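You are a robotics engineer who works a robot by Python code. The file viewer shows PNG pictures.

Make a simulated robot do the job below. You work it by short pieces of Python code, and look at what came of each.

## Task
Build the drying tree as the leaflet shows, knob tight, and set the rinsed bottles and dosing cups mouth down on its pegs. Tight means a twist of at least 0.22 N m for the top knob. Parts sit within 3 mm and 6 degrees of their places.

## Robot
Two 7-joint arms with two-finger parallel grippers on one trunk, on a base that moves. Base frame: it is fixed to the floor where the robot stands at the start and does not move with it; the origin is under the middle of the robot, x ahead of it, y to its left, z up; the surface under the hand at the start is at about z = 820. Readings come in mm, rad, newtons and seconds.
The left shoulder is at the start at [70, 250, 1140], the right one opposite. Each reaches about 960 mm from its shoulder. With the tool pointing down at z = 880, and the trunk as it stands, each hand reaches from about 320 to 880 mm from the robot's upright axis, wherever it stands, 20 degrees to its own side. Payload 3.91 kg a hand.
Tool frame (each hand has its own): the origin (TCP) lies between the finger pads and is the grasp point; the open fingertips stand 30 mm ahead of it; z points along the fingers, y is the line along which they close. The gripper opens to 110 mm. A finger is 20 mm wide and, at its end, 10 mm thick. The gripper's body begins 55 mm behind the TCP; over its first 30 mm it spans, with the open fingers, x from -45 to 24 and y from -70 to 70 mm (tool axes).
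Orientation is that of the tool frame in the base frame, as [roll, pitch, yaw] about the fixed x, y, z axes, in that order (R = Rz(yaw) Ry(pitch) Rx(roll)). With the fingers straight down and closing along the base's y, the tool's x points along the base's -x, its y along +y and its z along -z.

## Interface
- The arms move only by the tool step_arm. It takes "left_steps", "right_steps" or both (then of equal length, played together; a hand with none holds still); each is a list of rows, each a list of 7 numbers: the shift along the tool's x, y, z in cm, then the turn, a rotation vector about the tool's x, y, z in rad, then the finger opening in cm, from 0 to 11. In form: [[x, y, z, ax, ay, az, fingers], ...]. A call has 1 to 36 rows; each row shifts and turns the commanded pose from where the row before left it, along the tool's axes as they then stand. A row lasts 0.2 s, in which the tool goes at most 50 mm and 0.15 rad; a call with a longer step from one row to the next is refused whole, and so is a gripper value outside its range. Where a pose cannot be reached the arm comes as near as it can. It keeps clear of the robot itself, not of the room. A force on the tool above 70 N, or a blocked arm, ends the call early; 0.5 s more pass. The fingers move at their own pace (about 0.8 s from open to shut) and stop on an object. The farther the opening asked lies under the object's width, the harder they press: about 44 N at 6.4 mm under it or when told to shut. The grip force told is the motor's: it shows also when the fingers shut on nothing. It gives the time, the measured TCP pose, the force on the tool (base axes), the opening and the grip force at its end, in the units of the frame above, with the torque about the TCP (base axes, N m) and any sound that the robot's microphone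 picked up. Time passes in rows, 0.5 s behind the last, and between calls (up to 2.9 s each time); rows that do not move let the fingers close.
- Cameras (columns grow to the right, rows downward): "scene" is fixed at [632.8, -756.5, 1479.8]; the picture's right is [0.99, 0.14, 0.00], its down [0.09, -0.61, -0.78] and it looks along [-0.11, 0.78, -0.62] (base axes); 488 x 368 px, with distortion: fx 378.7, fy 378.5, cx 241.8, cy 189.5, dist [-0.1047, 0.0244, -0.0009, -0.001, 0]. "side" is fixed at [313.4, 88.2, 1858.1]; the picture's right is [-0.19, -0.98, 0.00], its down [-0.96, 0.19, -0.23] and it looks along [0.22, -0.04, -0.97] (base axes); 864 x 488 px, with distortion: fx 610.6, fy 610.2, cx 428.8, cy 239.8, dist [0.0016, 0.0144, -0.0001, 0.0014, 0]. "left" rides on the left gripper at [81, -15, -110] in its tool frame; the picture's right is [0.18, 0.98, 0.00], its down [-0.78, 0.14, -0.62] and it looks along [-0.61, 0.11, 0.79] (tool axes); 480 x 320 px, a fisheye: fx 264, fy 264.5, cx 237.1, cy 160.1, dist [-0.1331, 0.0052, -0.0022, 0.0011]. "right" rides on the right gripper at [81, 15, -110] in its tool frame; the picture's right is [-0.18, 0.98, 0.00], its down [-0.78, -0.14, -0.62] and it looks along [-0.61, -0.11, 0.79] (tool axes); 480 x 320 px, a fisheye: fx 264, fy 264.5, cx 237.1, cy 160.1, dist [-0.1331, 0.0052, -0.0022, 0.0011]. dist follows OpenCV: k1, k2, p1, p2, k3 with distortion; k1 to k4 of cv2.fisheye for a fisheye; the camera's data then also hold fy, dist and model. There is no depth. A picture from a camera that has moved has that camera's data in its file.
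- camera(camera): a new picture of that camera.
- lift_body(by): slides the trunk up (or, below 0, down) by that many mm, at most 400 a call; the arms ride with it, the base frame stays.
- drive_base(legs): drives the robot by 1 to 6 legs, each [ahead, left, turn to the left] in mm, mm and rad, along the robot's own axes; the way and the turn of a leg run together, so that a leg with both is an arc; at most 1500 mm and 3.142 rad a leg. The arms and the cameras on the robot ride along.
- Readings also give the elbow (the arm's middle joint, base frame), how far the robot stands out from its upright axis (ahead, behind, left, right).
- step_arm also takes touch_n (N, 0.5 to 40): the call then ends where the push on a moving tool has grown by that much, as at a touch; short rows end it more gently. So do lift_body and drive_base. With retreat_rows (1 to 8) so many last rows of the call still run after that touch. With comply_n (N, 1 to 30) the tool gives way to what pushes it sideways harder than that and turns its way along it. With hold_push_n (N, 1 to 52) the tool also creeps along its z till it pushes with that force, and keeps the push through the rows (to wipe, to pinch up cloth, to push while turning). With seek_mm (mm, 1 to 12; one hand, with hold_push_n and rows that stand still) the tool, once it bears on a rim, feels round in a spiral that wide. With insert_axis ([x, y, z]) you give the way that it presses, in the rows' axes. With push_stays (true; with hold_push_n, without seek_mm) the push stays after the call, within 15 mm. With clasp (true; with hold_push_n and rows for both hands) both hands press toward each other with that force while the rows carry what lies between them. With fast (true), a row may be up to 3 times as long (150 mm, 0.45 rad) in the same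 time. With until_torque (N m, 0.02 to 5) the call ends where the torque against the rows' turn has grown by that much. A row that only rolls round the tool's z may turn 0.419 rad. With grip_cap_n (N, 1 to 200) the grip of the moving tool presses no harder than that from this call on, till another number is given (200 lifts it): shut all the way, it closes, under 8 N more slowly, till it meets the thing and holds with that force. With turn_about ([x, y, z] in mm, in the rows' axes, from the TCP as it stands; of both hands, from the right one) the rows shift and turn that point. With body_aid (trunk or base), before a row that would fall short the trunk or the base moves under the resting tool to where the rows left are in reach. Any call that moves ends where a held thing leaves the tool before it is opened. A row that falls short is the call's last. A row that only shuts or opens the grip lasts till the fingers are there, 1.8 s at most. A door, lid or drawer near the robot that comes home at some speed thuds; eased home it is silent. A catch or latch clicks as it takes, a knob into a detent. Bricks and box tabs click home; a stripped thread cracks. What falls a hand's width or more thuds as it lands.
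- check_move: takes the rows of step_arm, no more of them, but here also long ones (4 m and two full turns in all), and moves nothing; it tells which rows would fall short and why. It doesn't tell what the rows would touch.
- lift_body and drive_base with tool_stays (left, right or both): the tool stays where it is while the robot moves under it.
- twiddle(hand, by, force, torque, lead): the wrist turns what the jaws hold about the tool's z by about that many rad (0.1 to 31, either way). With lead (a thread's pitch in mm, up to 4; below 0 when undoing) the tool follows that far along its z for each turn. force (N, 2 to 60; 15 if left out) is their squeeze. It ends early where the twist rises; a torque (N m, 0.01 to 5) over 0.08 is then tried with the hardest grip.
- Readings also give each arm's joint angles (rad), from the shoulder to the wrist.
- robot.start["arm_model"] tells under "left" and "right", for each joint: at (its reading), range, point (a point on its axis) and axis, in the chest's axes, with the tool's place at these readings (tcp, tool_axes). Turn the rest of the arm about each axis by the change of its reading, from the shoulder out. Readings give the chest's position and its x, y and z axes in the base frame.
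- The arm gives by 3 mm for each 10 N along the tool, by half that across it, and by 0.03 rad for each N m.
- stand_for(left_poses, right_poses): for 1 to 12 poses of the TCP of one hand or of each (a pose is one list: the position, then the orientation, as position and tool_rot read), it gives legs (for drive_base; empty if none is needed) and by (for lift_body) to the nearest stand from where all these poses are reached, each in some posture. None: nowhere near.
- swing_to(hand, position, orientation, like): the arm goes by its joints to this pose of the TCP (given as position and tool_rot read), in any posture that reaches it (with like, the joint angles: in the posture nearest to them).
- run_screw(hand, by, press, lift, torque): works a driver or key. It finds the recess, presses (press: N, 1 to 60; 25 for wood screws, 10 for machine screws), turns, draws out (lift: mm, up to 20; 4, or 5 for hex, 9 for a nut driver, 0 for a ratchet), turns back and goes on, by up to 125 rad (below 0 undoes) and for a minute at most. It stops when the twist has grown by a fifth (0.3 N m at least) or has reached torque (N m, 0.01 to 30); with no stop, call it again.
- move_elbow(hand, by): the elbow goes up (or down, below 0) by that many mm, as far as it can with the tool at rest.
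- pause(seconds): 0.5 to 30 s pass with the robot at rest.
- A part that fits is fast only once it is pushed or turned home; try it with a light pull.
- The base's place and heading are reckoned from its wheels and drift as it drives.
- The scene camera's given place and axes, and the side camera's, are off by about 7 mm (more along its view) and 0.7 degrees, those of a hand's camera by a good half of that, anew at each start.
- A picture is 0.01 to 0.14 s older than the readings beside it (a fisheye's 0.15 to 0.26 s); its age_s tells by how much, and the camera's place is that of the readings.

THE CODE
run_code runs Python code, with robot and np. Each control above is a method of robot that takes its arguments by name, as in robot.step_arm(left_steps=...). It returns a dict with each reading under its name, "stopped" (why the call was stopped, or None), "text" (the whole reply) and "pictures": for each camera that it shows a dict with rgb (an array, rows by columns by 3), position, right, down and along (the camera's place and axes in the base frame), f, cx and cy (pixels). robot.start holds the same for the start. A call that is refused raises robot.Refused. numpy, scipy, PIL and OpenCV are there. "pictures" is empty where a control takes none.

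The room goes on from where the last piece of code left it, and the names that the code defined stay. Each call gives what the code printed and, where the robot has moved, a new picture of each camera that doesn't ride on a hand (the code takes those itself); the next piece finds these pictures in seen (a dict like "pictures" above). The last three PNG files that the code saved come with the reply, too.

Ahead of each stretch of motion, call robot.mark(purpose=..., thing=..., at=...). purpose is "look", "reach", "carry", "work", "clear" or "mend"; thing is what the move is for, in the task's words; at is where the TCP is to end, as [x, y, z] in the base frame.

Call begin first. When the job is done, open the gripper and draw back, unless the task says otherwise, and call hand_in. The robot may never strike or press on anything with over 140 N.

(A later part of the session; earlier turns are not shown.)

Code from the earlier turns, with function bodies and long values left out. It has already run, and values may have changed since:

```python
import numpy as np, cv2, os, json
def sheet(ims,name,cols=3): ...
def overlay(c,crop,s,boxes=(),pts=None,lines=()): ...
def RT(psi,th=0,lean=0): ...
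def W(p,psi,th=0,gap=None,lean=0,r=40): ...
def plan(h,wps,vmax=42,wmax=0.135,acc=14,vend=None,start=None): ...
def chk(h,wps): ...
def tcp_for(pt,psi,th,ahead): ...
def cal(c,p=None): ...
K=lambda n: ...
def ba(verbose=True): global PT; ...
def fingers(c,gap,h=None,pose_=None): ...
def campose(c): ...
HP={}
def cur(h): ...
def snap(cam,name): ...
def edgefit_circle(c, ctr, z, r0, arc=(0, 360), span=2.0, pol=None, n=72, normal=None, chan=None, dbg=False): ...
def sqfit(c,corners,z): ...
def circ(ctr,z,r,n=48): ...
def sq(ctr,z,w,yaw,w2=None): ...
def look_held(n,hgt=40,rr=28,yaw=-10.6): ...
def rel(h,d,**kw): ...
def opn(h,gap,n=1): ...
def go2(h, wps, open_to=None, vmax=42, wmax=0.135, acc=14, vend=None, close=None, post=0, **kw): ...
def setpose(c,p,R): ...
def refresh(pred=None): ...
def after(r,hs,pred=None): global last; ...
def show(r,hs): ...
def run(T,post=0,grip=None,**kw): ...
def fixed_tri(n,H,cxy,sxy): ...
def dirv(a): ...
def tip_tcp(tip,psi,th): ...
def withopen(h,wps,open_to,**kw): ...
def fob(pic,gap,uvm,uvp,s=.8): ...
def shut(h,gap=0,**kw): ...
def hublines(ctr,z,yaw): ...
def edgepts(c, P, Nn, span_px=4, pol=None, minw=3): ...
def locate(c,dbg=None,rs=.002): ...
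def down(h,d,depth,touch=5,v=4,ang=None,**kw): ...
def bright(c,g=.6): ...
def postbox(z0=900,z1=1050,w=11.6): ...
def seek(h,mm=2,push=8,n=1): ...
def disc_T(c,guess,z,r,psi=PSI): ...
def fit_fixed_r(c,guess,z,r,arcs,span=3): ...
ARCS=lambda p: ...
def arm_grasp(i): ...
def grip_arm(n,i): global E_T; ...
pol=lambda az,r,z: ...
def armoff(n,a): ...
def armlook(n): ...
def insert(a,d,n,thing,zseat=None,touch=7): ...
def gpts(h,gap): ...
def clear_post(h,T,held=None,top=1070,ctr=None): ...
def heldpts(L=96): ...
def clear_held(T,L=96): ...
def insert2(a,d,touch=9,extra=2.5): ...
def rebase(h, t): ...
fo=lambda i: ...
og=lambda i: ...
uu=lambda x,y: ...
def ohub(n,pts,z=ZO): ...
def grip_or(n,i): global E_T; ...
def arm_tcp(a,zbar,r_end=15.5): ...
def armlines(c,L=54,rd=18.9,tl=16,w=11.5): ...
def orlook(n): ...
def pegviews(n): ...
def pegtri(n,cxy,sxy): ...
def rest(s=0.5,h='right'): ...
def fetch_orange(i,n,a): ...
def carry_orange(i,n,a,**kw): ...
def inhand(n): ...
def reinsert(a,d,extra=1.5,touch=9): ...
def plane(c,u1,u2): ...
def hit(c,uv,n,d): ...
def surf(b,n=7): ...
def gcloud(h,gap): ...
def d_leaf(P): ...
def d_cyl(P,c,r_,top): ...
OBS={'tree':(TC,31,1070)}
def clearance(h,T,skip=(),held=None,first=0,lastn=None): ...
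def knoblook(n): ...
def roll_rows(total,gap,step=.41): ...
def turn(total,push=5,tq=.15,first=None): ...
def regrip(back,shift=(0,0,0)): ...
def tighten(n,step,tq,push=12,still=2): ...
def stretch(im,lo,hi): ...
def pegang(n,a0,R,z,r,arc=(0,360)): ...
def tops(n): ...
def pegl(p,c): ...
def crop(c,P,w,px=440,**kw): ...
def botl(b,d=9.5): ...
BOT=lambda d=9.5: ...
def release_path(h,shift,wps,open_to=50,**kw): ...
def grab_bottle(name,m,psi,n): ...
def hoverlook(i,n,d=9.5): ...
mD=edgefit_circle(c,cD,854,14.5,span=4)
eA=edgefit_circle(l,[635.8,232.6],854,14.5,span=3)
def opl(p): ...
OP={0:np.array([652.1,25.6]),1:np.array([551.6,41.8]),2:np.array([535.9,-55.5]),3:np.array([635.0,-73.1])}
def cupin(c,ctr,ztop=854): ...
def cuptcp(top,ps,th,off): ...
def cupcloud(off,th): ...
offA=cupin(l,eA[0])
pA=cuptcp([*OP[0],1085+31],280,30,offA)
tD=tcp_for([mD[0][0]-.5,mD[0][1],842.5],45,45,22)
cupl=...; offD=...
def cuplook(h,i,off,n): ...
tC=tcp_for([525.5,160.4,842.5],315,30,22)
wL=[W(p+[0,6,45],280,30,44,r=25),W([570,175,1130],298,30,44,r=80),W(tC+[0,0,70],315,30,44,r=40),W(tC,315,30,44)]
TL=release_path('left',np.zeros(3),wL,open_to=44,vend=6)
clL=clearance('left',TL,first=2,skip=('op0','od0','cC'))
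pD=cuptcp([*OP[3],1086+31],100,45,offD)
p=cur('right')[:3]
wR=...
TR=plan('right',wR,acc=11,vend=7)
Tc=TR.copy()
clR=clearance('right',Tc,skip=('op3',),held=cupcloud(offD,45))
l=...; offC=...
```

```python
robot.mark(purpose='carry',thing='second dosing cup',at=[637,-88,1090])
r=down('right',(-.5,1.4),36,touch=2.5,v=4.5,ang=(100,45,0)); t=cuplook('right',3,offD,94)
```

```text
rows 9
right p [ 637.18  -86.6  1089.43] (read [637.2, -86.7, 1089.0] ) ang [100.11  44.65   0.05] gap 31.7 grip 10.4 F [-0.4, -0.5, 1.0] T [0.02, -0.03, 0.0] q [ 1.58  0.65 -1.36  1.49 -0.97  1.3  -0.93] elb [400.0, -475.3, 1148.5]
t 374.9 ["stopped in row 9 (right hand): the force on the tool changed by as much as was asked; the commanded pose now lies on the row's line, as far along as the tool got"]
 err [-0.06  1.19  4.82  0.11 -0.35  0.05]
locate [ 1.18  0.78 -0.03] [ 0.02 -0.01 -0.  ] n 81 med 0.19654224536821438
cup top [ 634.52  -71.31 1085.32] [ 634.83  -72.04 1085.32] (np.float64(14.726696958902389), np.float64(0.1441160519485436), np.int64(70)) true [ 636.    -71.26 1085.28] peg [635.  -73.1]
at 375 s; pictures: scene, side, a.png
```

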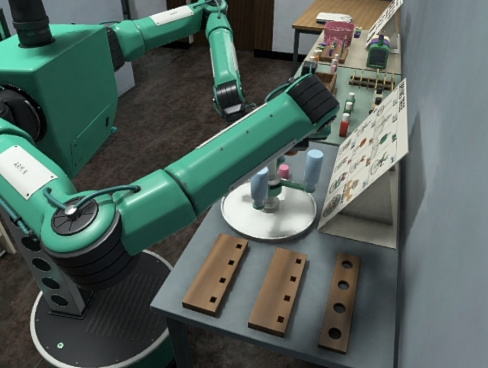

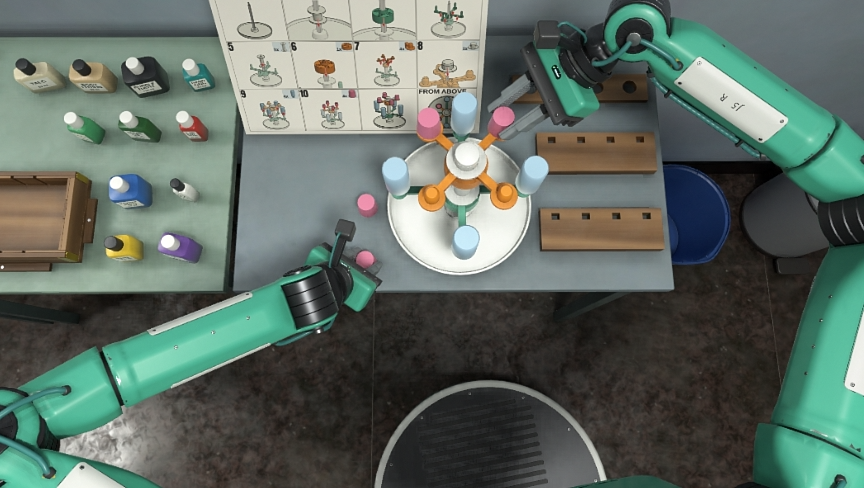

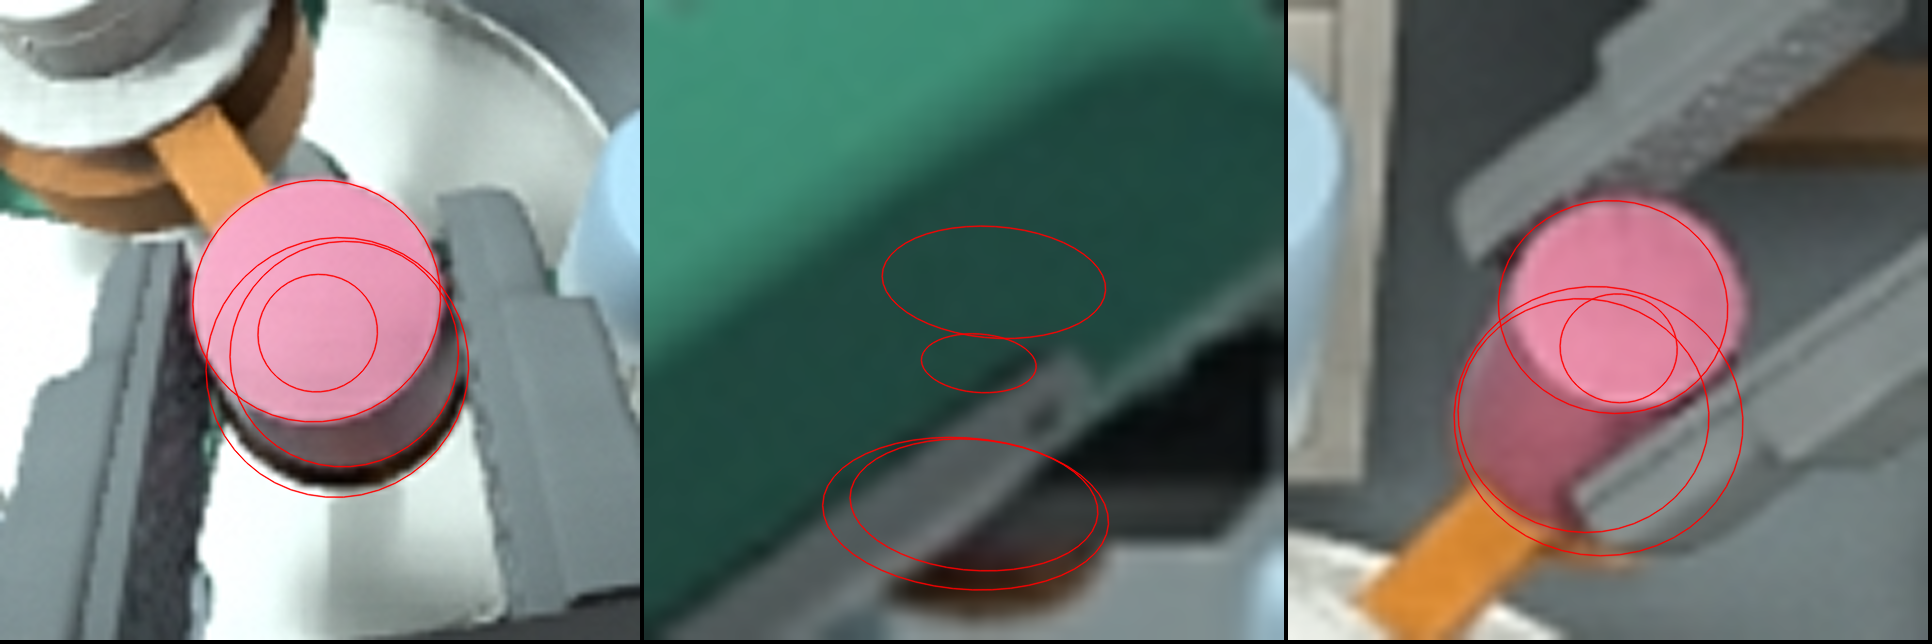

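```python
OBS['op3']=(np.r_[OP[3],0],16.5,1087); OBS.pop('cC')
p=cur('right')[:3]
wR=[W(p+[0,0,32]+dirv(280)*32,100,45,46,r=30),W([560,-260,1135],85,35,50,r=60),W([490,-300,1120],70,25,50)]
TR=release_path('right',np.zeros(3),wR,open_to=46,vend=8); clR=clearance('right',TR,first=2,skip=('op3','od3')); print(len(TR),clR,clearance('right',TR,first=2),chk('right',wR)['text'])
pC=cuptcp([*OP[2],1086+31],335,30,offC); p=cur('left')[:3]
wL=[W(p+[0,0,150],315,30,r=70),W([490,90,1138],325,30,r=70),W(pC+[0,0,14],335,30,r=12),W(pC,335,30)]
TL=plan('left',wL,acc=11,vend=7); Tc=TL.copy(); Tc[:,6]=32
clL=clearance('left',Tc,skip=('op2',),held=cupcloud(offC,30)); print(len(TL),clL,chk('left',wL)['text'])
if min(clL.values())>10 and min(clR.values())>10:
    robot.mark(purpose='carry',thing='third dosing cup',at=[float(v) for v in pC])
    r=run({'right':TR,'left':TL},post=2)
    t=cuplook('left',2,offC,95)
```

```text
14 {'tree': 25.7, 'knob': 33.1, 'gp3': 45.8, 'gp0': 46.2, 'od2': 49.1} {'op3': 5.6, 'od3': 9.3, 'tree': 25.7, 'knob': 33.1, 'gp3': 45.8} every row is in reach
16 {'op1': 24.5, 'od2': 31.0, 'knob': 32.0, 'od1': 34.2, 'tree': 35.1} every row is in reach
rows 17
right p [ 489.4  -300.25 1119.06] (read [488.8, -300.6, 1118.3] ) ang [69.98 25.12  0.1 ] gap 49.8 grip 0.1 F [-0.6, 0.3, 0.9] T [-0.02, 0.02, 0.0] q [ 1.78  1.25 -1.37  2.05 -1.16  1.48 -0.36] elb [211.0, -622.8, 1172.3]
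left p [ 526.57  -52.   1124.06] (read [526.7, -52.2, 1123.0] ) ang [335.08  30.    -0.01] gap 32.2 grip 11.3 F [0.0, -0.9, 0.0] T [-0.03, 0.02, 0.0] q [ 2.24  0.29 -1.86  1.92 -1.49  1.07  1.22] elb [376.6, 344.0, 1373.8]
t 379.0 []
 err [-0.6  -0.25 -0.94 -0.02  0.12  0.1 ]
 err [ 0.58 -0.88  0.28  0.08  0.   -0.01]
locate [ 1.1  -2.33  0.42] [-0.01 -0.02 -0.  ] n 124 med 0.16981392675415571
cup top [ 536.48  -56.37 1117.28] [ 536.74  -56.39 1117.28] (np.float64(14.631182946054034), np.float64(0.28100896060238867), np.int64(67)) true [ 537.85  -58.73 1117.71] peg [535.9 -55.5]
at 379 s; pictures: scene, side, a.png
```

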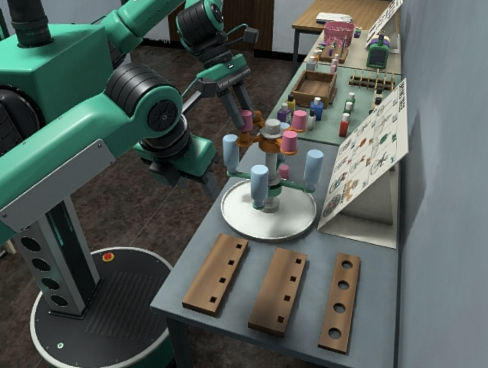

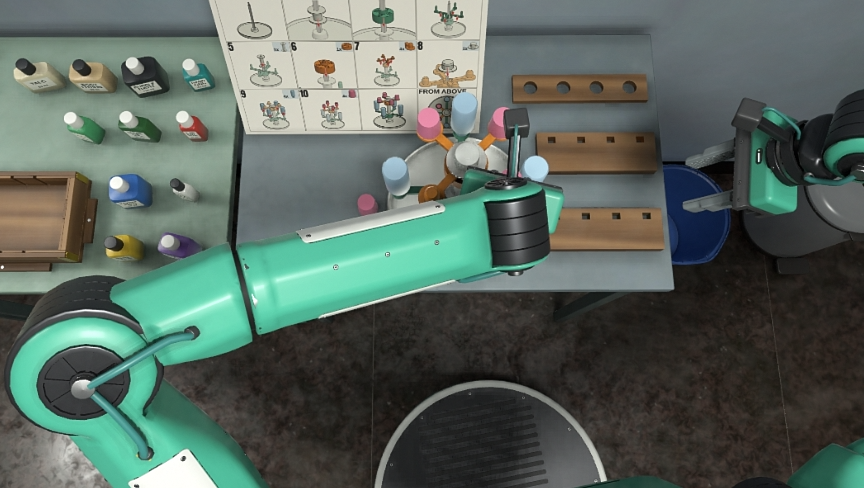

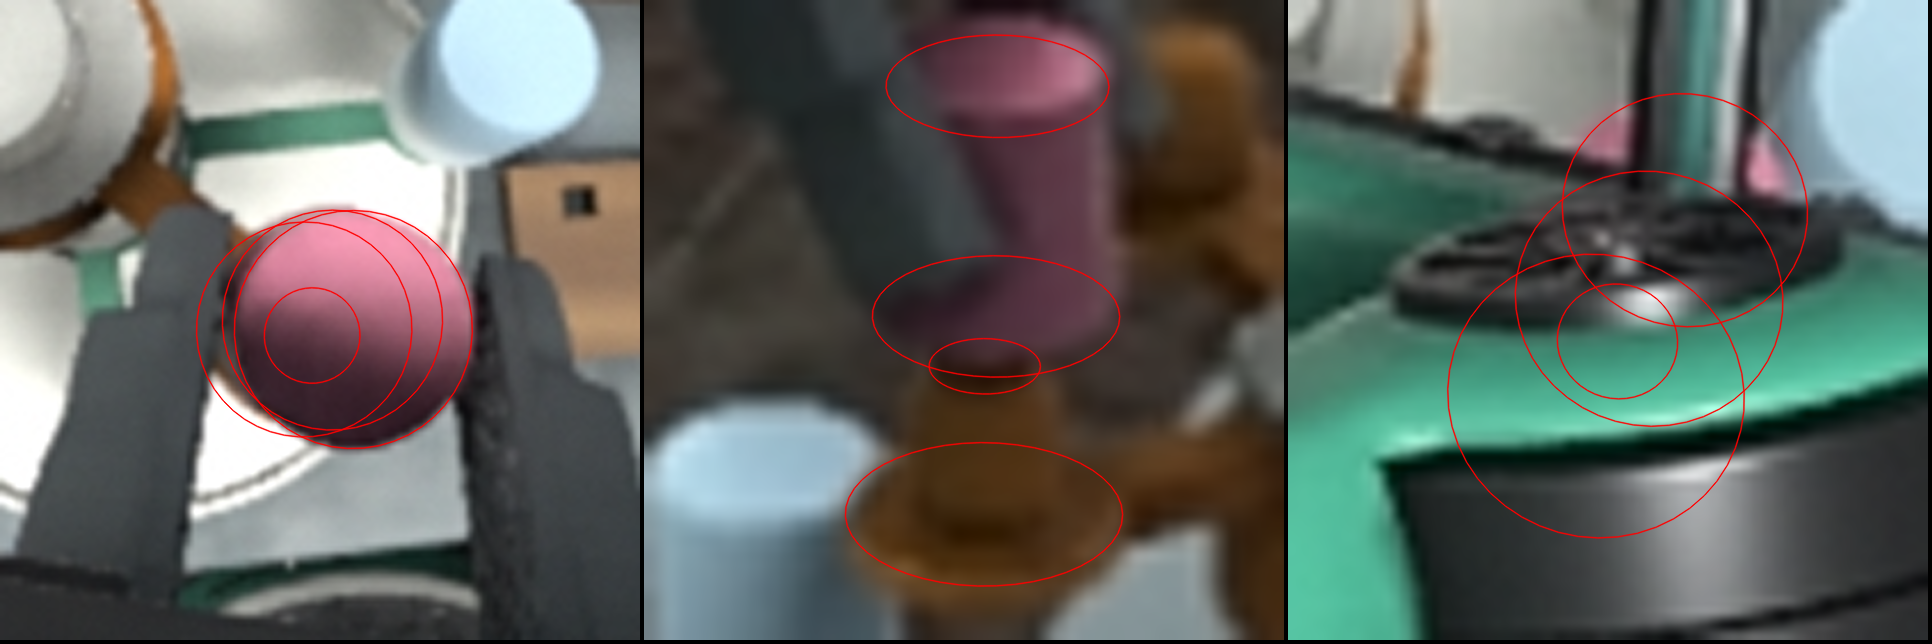

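```python
robot.mark(purpose='carry',thing='third dosing cup',at=[525,-51,1093])
r=down('left',(-1.6,.8),37,touch=2.5,v=4.5,ang=(335,30,0)); t=cuplook('left',2,offC,96)
```

```text
rows 9
left p [ 524.69  -50.67 1091.44] (read [525.2, -50.5, 1091.0] ) ang [335.1   30.05  -0.06] gap 32.2 grip 10.9 F [-0.3, 0.2, -0.4] T [-0.05, -0.05, -0.04] q [ 2.2   0.28 -1.9   1.96 -1.57  1.04  1.28] elb [387.7, 344.2, 1361.6]
t 381.4 ["stopped in row 9 (left hand): the force on the tool changed by as much as was asked; the commanded pose now lies on the row's line, as far along as the tool got"]
 err [-0.28  0.53  4.38  0.1   0.05 -0.06]
locate [ 0.99 -0.04  0.18] [-0.   -0.01 -0.  ] n 115 med 0.16659547972408373
cup top [ 534.61  -55.04 1084.67] [ 534.64  -55.72 1084.67] (np.float64(14.81963488426366), np.float64(0.33175621913444786), np.int64(63)) true [ 535.63  -55.76 1084.85] peg [535.9 -55.5]
at 381 s; pictures: scene, side, a.png
```

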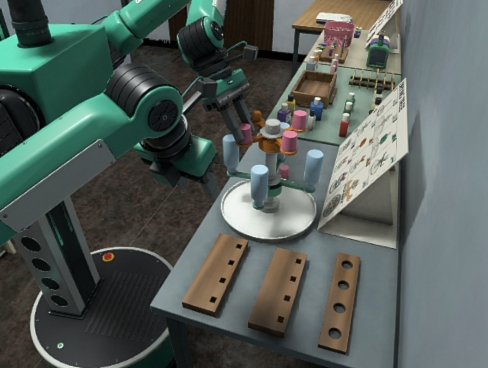

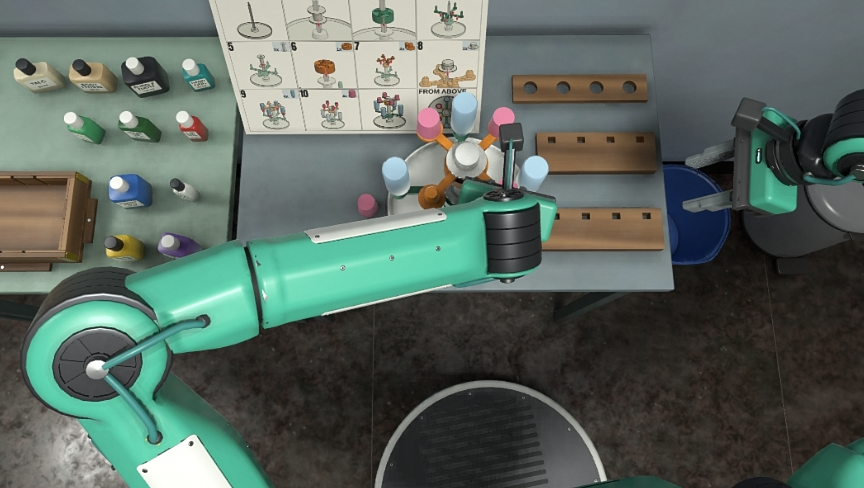

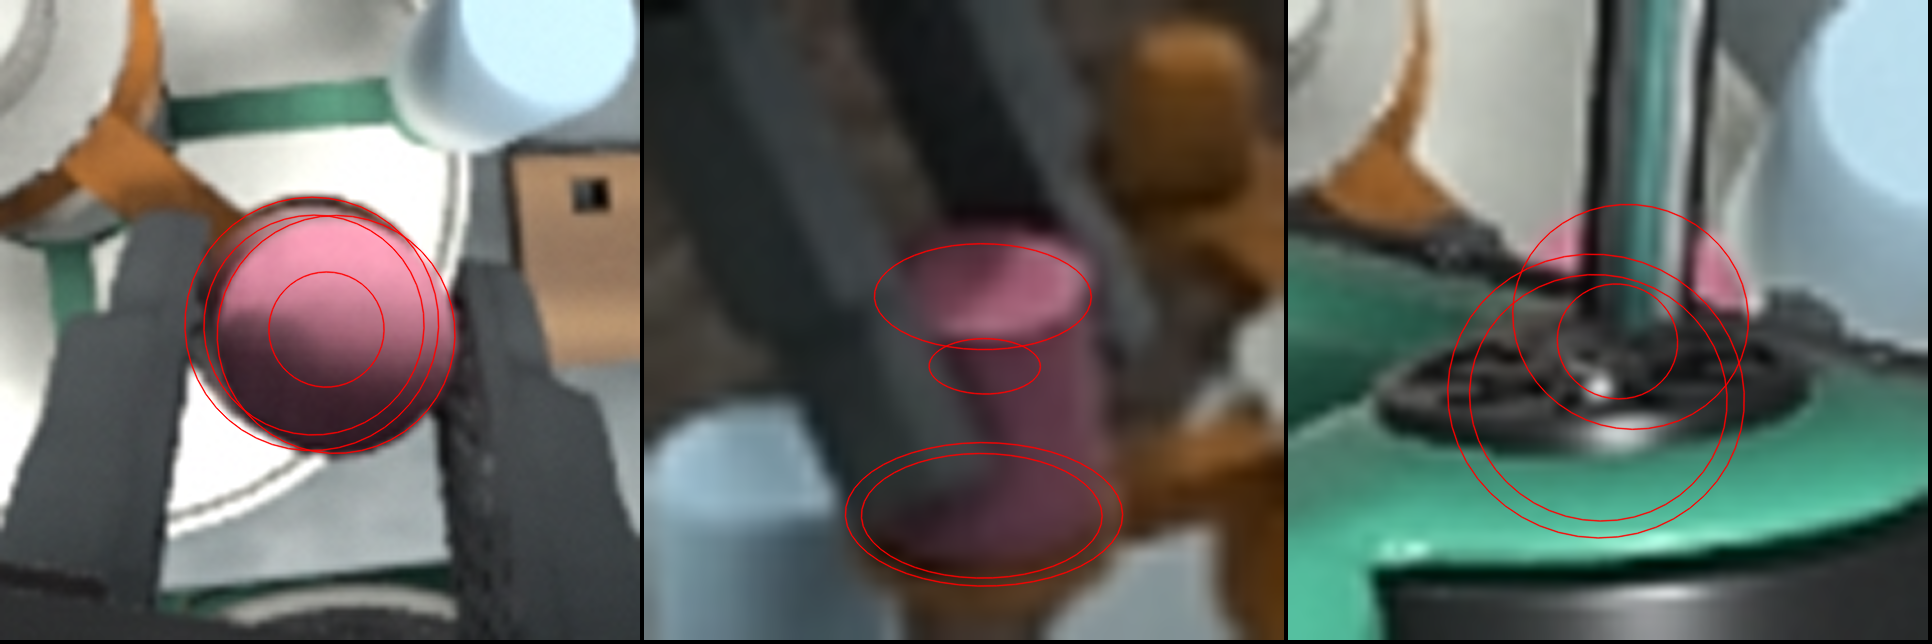

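```python
OBS['op2']=(np.r_[OP[2],0],16.5,1087); OBS['gp1']=(np.r_[613.9,84.4,0],19,1021)
p=cur('left')[:3]
tB=tcp_for([624.0,142.0,842.5],295,35,22)
wL=[W(p+[-8,4,48],335,30,44,r=25),W([545,150,1150],312,33,44,r=70),W(tB+[0,0,120]+dirv(115)*22,295,35,44,r=60),W(tB+[0,0,30],295,35,44,r=15),W(tB,295,35,44)]
TL=release_path('left',np.zeros(3),wL,open_to=44,vend=6); clL=clearance('left',TL,first=2,skip=('op2','od2','cB')); print(len(TL),clL,clearance('left',TL,first=2),chk('left',wL)['text'])
if min(clL.values())>9:
    robot.mark(purpose='reach',thing='fourth dosing cup',at=[float(v) for v in tB])
    r=run({'left':TL},post=1,grip={'left':15})
    snap('left','L97'); snap('side','S97'); snap('scene','C97'); l=K('L97'); eB=edgefit_circle(l,[624,142],854,14.5,span=4); offB=cupin(l,eB[0]); print(eB,offB)
    s=K('S97')
    for i in (0,2,3): print(i,edgefit_circle(s,OP[i],1085.5,14.5,span=3)[:3],edgefit_circle(K('C97'),OP[i],1085.5,14.5,span=3)[:3],OP[i])
    print(edgefit_circle(s,OP[1],1074,7.5,span=2.5))
    sheet([crop(l,[*eB[0],854],70,640,lines=cupl(np.r_[eB[0],854])),overlay(s,(370,80,560,285),3.2)],'a.png',2)
```

```text
20 {'tray': 5.4, 'tree': 14.2, 'gp1': 16.2, 'knob': 21.3, 'op1': 37.8} {'cB': 4.8, 'op2': 5.1, 'tray': 5.4, 'od2': 9.0, 'tree': 14.2} every row is in reach
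at 381 s; pictures: scene, side
```

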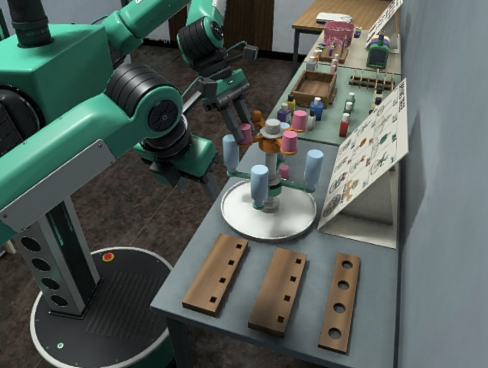

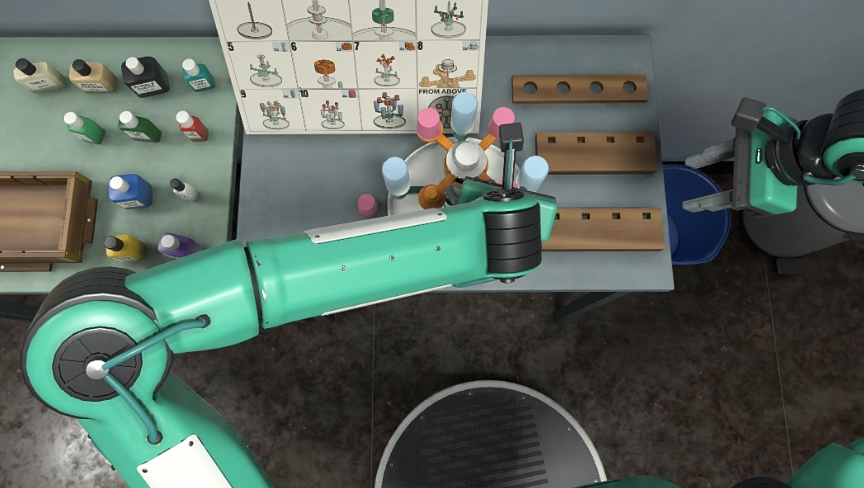

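```python
best=None
for ps in (285,275,268):
    tB=tcp_for([624.0,142.0,843],ps,35,22)
    wL=[W(p+[-8,4,48],335,30,44,r=25),W([545,150,1150],305,33,44,r=70),W(tB+[0,0,120]+dirv(ps-180)*24,ps,35,44,r=60),W(tB+[0,0,30],ps,35,44,r=15),W(tB,ps,35,44)]
    TL=release_path('left',np.zeros(3),wL,open_to=44,vend=6); clL=clearance('left',TL,first=2,skip=('op2','od2','cB')); ck=chk('left',wL)['text']; print(ps,len(TL),clL,ck)
    if min(clL.values())>10 and 'every' in ck: best=ps; break
if best:
    robot.mark(purpose='reach',thing='fourth dosing cup',at=[float(v) for v in tB])
    r=run({'left':TL},post=1,grip={'left':15})
    snap('left','L97'); snap('side','S97'); snap('scene','C97'); l=K('L97'); eB=edgefit_circle(l,[624,142],854,14.5,span=4); offB=cupin(l,eB[0]); print(eB,offB)
    s=K('S97')
    for i in (0,2,3): print(i,edgefit_circle(s,OP[i],1085.5,14.5,span=3)[:3],edgefit_circle(K('C97'),OP[i],1085.5,14.5,span=3)[:3],OP[i])
    print(edgefit_circle(s,OP[1],1074,7.5,span=2.5))
    sheet([crop(l,[*eB[0],854],70,640,lines=cupl(np.r_[eB[0],854])),overlay(s,(370,80,560,285),3.2)],'a.png',2)
```

```text
285 20 {'tray': 9.9, 'tree': 14.2, 'gp1': 21.2, 'knob': 21.3, 'op1': 37.8} every row is in reach
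275 21 {'tree': 14.2, 'tray': 15.2, 'knob': 21.3, 'gp1': 25.3, 'op1': 38.0} every row is in reach
rows 22
left p [623.99 155.3  861.33] (read [625.7, 155.0, 860.8] ) ang [274.87  34.95  -0.02] gap 31.3 grip 9.3 F [-0.6, 0.2, -0.5] T [-0.01, 0.01, 0.04] q [ 1.53  0.79 -1.82  1.64 -1.15  0.84 -0.86] elb [364.8, 518.8, 1120.6]
t 387.8 []
 err [ 1.09  0.73  0.31 -0.13 -0.05 -0.02]
(array([625.68, 140.49]), np.float64(14.546642851639055), np.float64(0.024145973730017367), np.int64(72)) [ 8.01 -0.43 14.55]
0 (array([653.58,  26.87]), np.float64(14.403993488204947), np.float64(0.14359835549752908)) (array([652.74,  30.15]), np.float64(14.526228110883332), np.float64(0.27084632857583646)) [652.1  25.6]
2 (array([535.33, -55.71]), np.float64(14.58063307537301), np.float64(0.1495724512243406)) (array([534.53, -52.93]), np.float64(14.8191858067451), np.float64(0.24735097794801408)) [535.9 -55.5]
3 (array([635.16, -72.89]), np.float64(14.482743373782542), np.float64(0.13775112583467042)) (array([634.56, -69.8 ]), np.float64(14.666634982416907), np.float64(0.3598065013760863)) [635.  -73.1]
(array([551.71,  42.04]), np.float64(7.408416082052958), np.float64(0.11763094241440664), np.int64(72))
at 388 s; pictures: scene, side, a.png
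```

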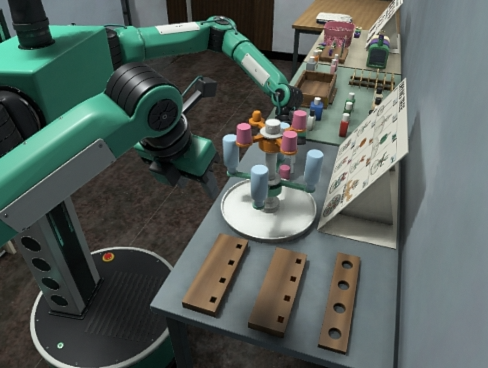

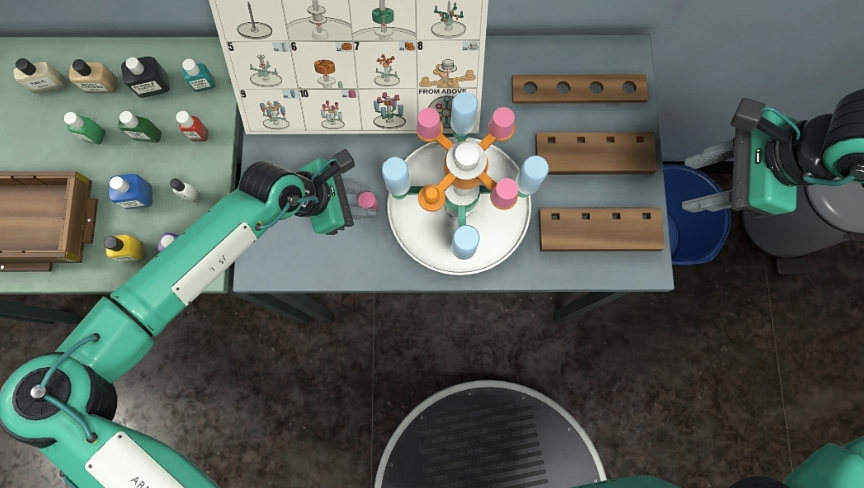

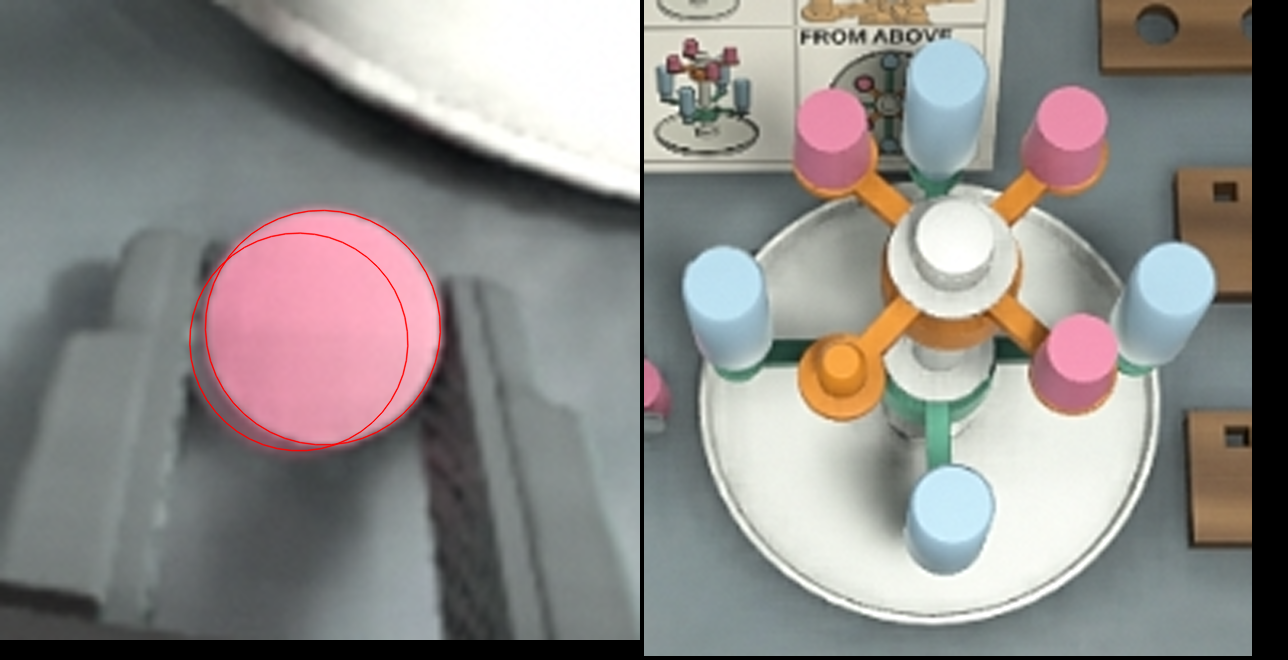

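```python
OBS.pop('cB'); p=cur('left')[:3]
pB=cuptcp([*OP[1],1086+31],300,35,offB)
wL=[W(p+[-4,14,130],277,35,r=70),W(pB+dirv(105)*85+[0,0,14],296,35,r=60),W(pB+[0,0,12],300,35,r=10),W(pB,300,35)]
TL=plan('left',wL,acc=11,vend=7); Tc=TL.copy(); Tc[:,6]=32
clL=clearance('left',Tc,skip=('op1',),held=cupcloud(offB,35)); ck=chk('left',wL)['text']; print(len(TL),clL,ck)
if min(clL.values())>10 and 'every' in ck:
    robot.mark(purpose='carry',thing='fourth dosing cup',at=[float(v) for v in pB])
    r=run({'left':TL},post=2); t=cuplook('left',1,offB,98)
```

```text
15 {'tray': 16.0, 'gp1': 22.0, 'od1': 31.0, 'tree': 34.5, 'knob': 37.7} every row is in reach
rows 16
left p [ 543.75   53.32 1124.68] (read [544.0, 53.1, 1124.7] ) ang [299.84  35.08  -0.01] gap 31.3 grip 8.9 F [0.0, -0.2, 0.6] T [0.03, 0.01, 0.01] q [ 2.07  0.7  -1.77  2.   -1.32  0.93  0.24] elb [352.2, 494.8, 1286.5]
t 391.1 []
 err [-0.03 -1.17  0.35 -0.16  0.08 -0.01]
locate [-0.78 -1.41  0.56] [-0.   -0.01 -0.  ] n 111 med 0.17732614359866894
cup top [ 551.54   40.6  1117.37] [ 551.55   40.66 1117.37] (np.float64(14.495730023926082), np.float64(0.15155258616406897), np.int64(71)) true [ 550.77   39.25 1117.93] peg [551.6  41.8]
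at 391 s; pictures: scene, side, a.png
```

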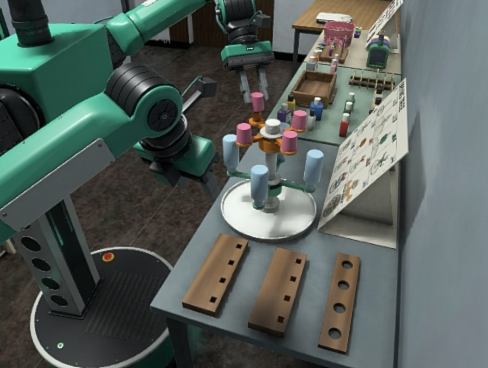

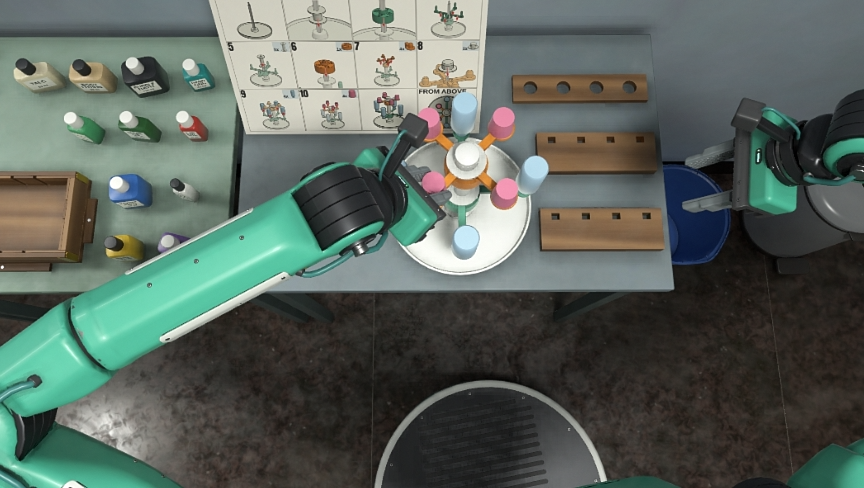

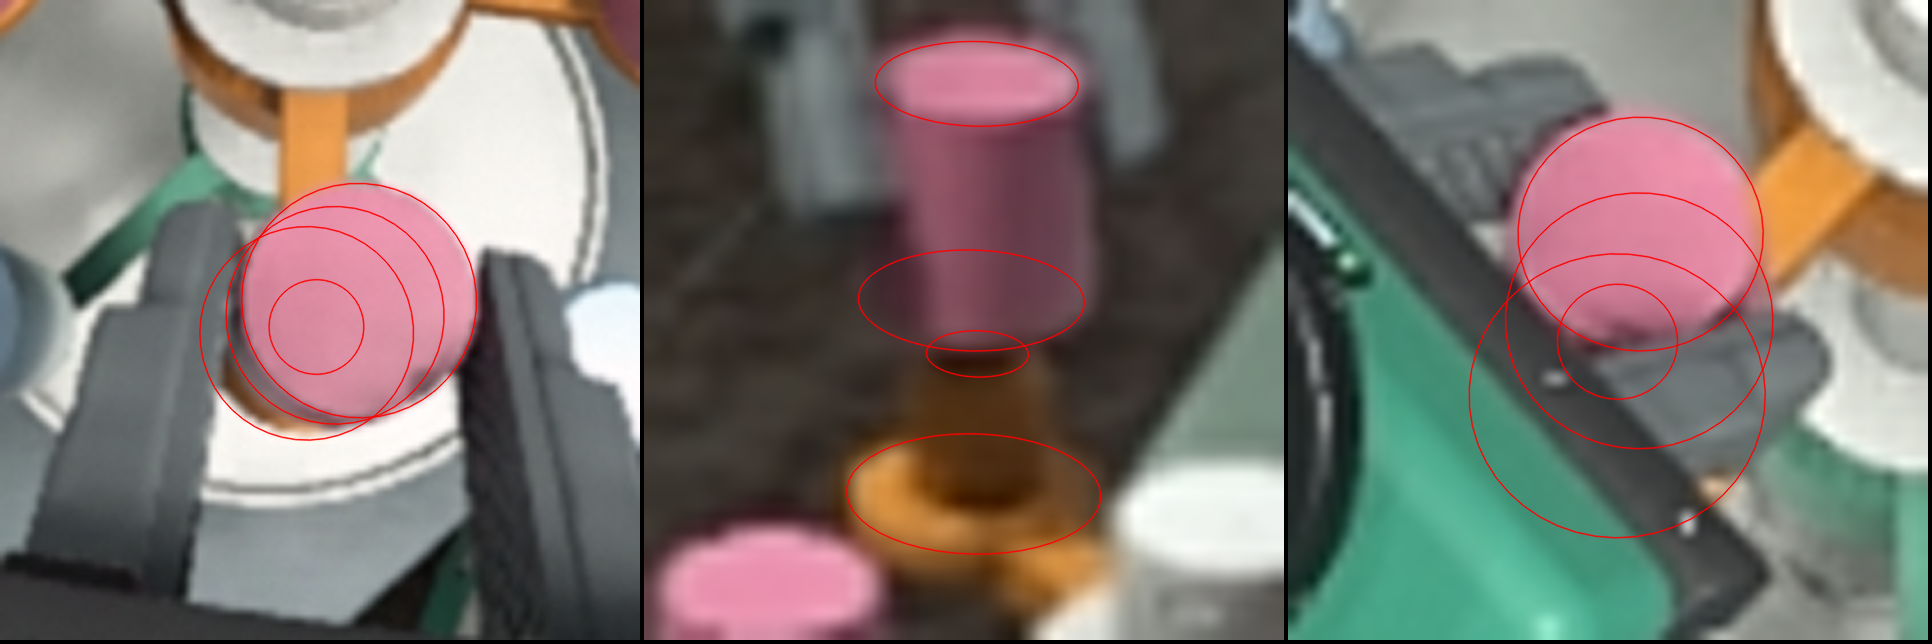

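```python
robot.mark(purpose='carry',thing='fourth dosing cup',at=[544,54,1093])
r=down('left',(0,.6),37,touch=2.5,v=4.5,ang=(300,35,0)); t=cuplook('left',1,offB,99)
```

```text
rows 9
left p [ 543.43   55.38 1092.06] (read [544.4, 54.2, 1093.0] ) ang [300.2   35.08  -0.15] gap 31.4 grip 9.3 F [-0.1, 0.1, 0.5] T [0.0, 0.03, -0.01] q [ 2.03  0.71 -1.8   2.03 -1.4   0.89  0.28] elb [354.7, 496.6, 1275.1]
t 393.5 ["stopped in row 9 (left hand): the force on the tool changed by as much as was asked; the commanded pose now lies on the row's line, as far along as the tool got"]
 err [-0.32  1.46  4.39  0.2   0.08 -0.15]
locate [ 0.72 -1.97  1.36] [-0.   -0.01 -0.  ] n 110 med 0.1538391826002261
cup top [ 551.28   42.69 1084.76] [ 550.8    42.9  1084.76] (np.float64(14.628769496159924), np.float64(0.14931256216321565), np.int64(71)) true [ 551.52   40.93 1086.11] peg [551.6  41.8]
at 394 s; pictures: scene, side, a.png
```

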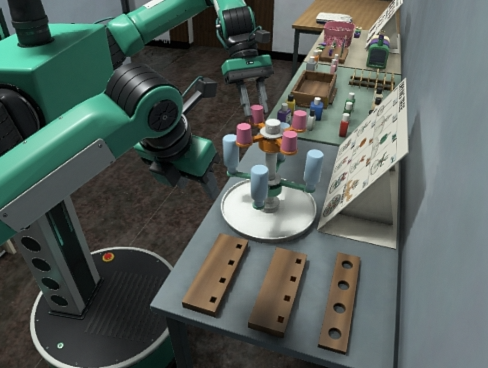

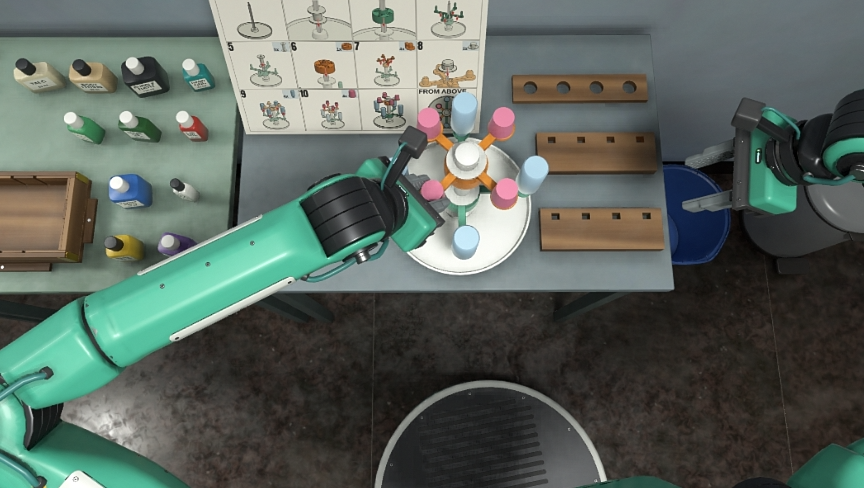

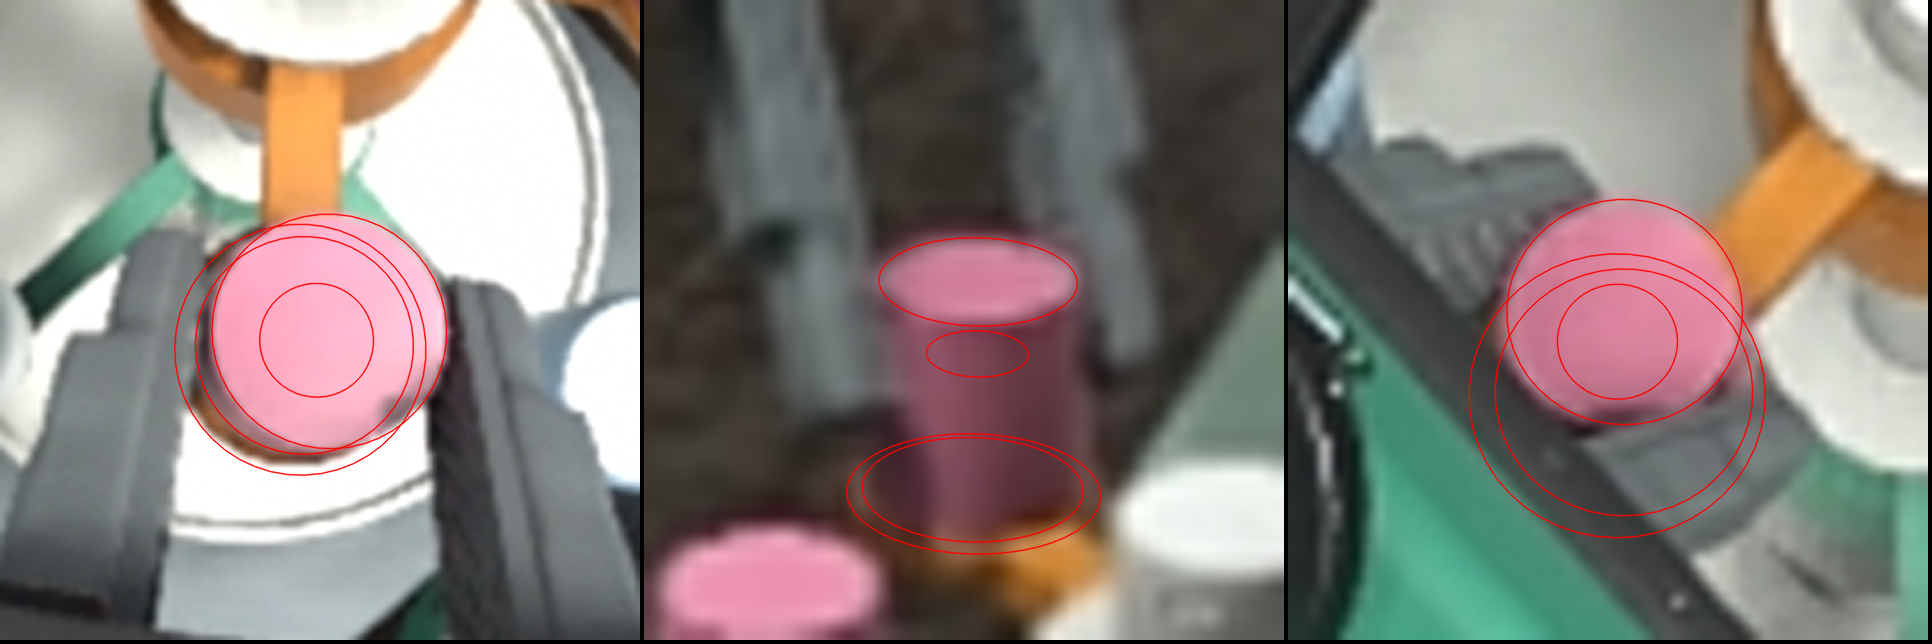

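```python
robot.mark(purpose='mend',thing='orange arm (centre it in its socket, with the cup)',at=[546,57,1092])
R_=HP['left']['tR']; d1=R_.T@np.array([0,0,-.08]); d2=R_.T@dirv(37)*.15
r=robot.step_arm(left_steps=[[*map(float,d1),0,0,0,1.5]]+[[*map(float,d2),0,0,0,1.5]]*2+[[0,0,0,0,0,0,1.5]]*2); after(r,['left']); print(r.get('left_mean force'))
t=cuplook('left',1,offB,100)
def flick(a,b,box,s): return [overlay(K(a),box,s),overlay(K(b),box,s)]
sheet(flick('S99','S100',(410,160,470,210),12)+flick('C99','C100',(245,95,280,130),17),'b.png',2)
```

```text
left p [ 546.62   56.91 1090.75] (read [547.3, 56.7, 1091.9] ) ang [300.25  35.21  -0.14] gap 31.4 grip 9.1 F [0.0, -1.0, 1.3] T [-0.01, 0.01, 0.01] q [ 2.02  0.72 -1.8   2.02 -1.4   0.89  0.27] elb [355.7, 499.6, 1271.9]
t 394.6 []
[0.22, -0.91, 1.66]
locate [-0.26 -0.97  1.55] [-0.01  0.   -0.  ] n 107 med 0.1663635165978333
cup top [ 554.49   44.21 1083.48] [ 553.97   44.47 1083.48] (np.float64(14.645461269720581), np.float64(0.15174494462697652), np.int64(71)) true [ 553.71   43.5  1085.03] peg [551.6  41.8]
at 395 s; pictures: scene, side, a.png, b.png
```

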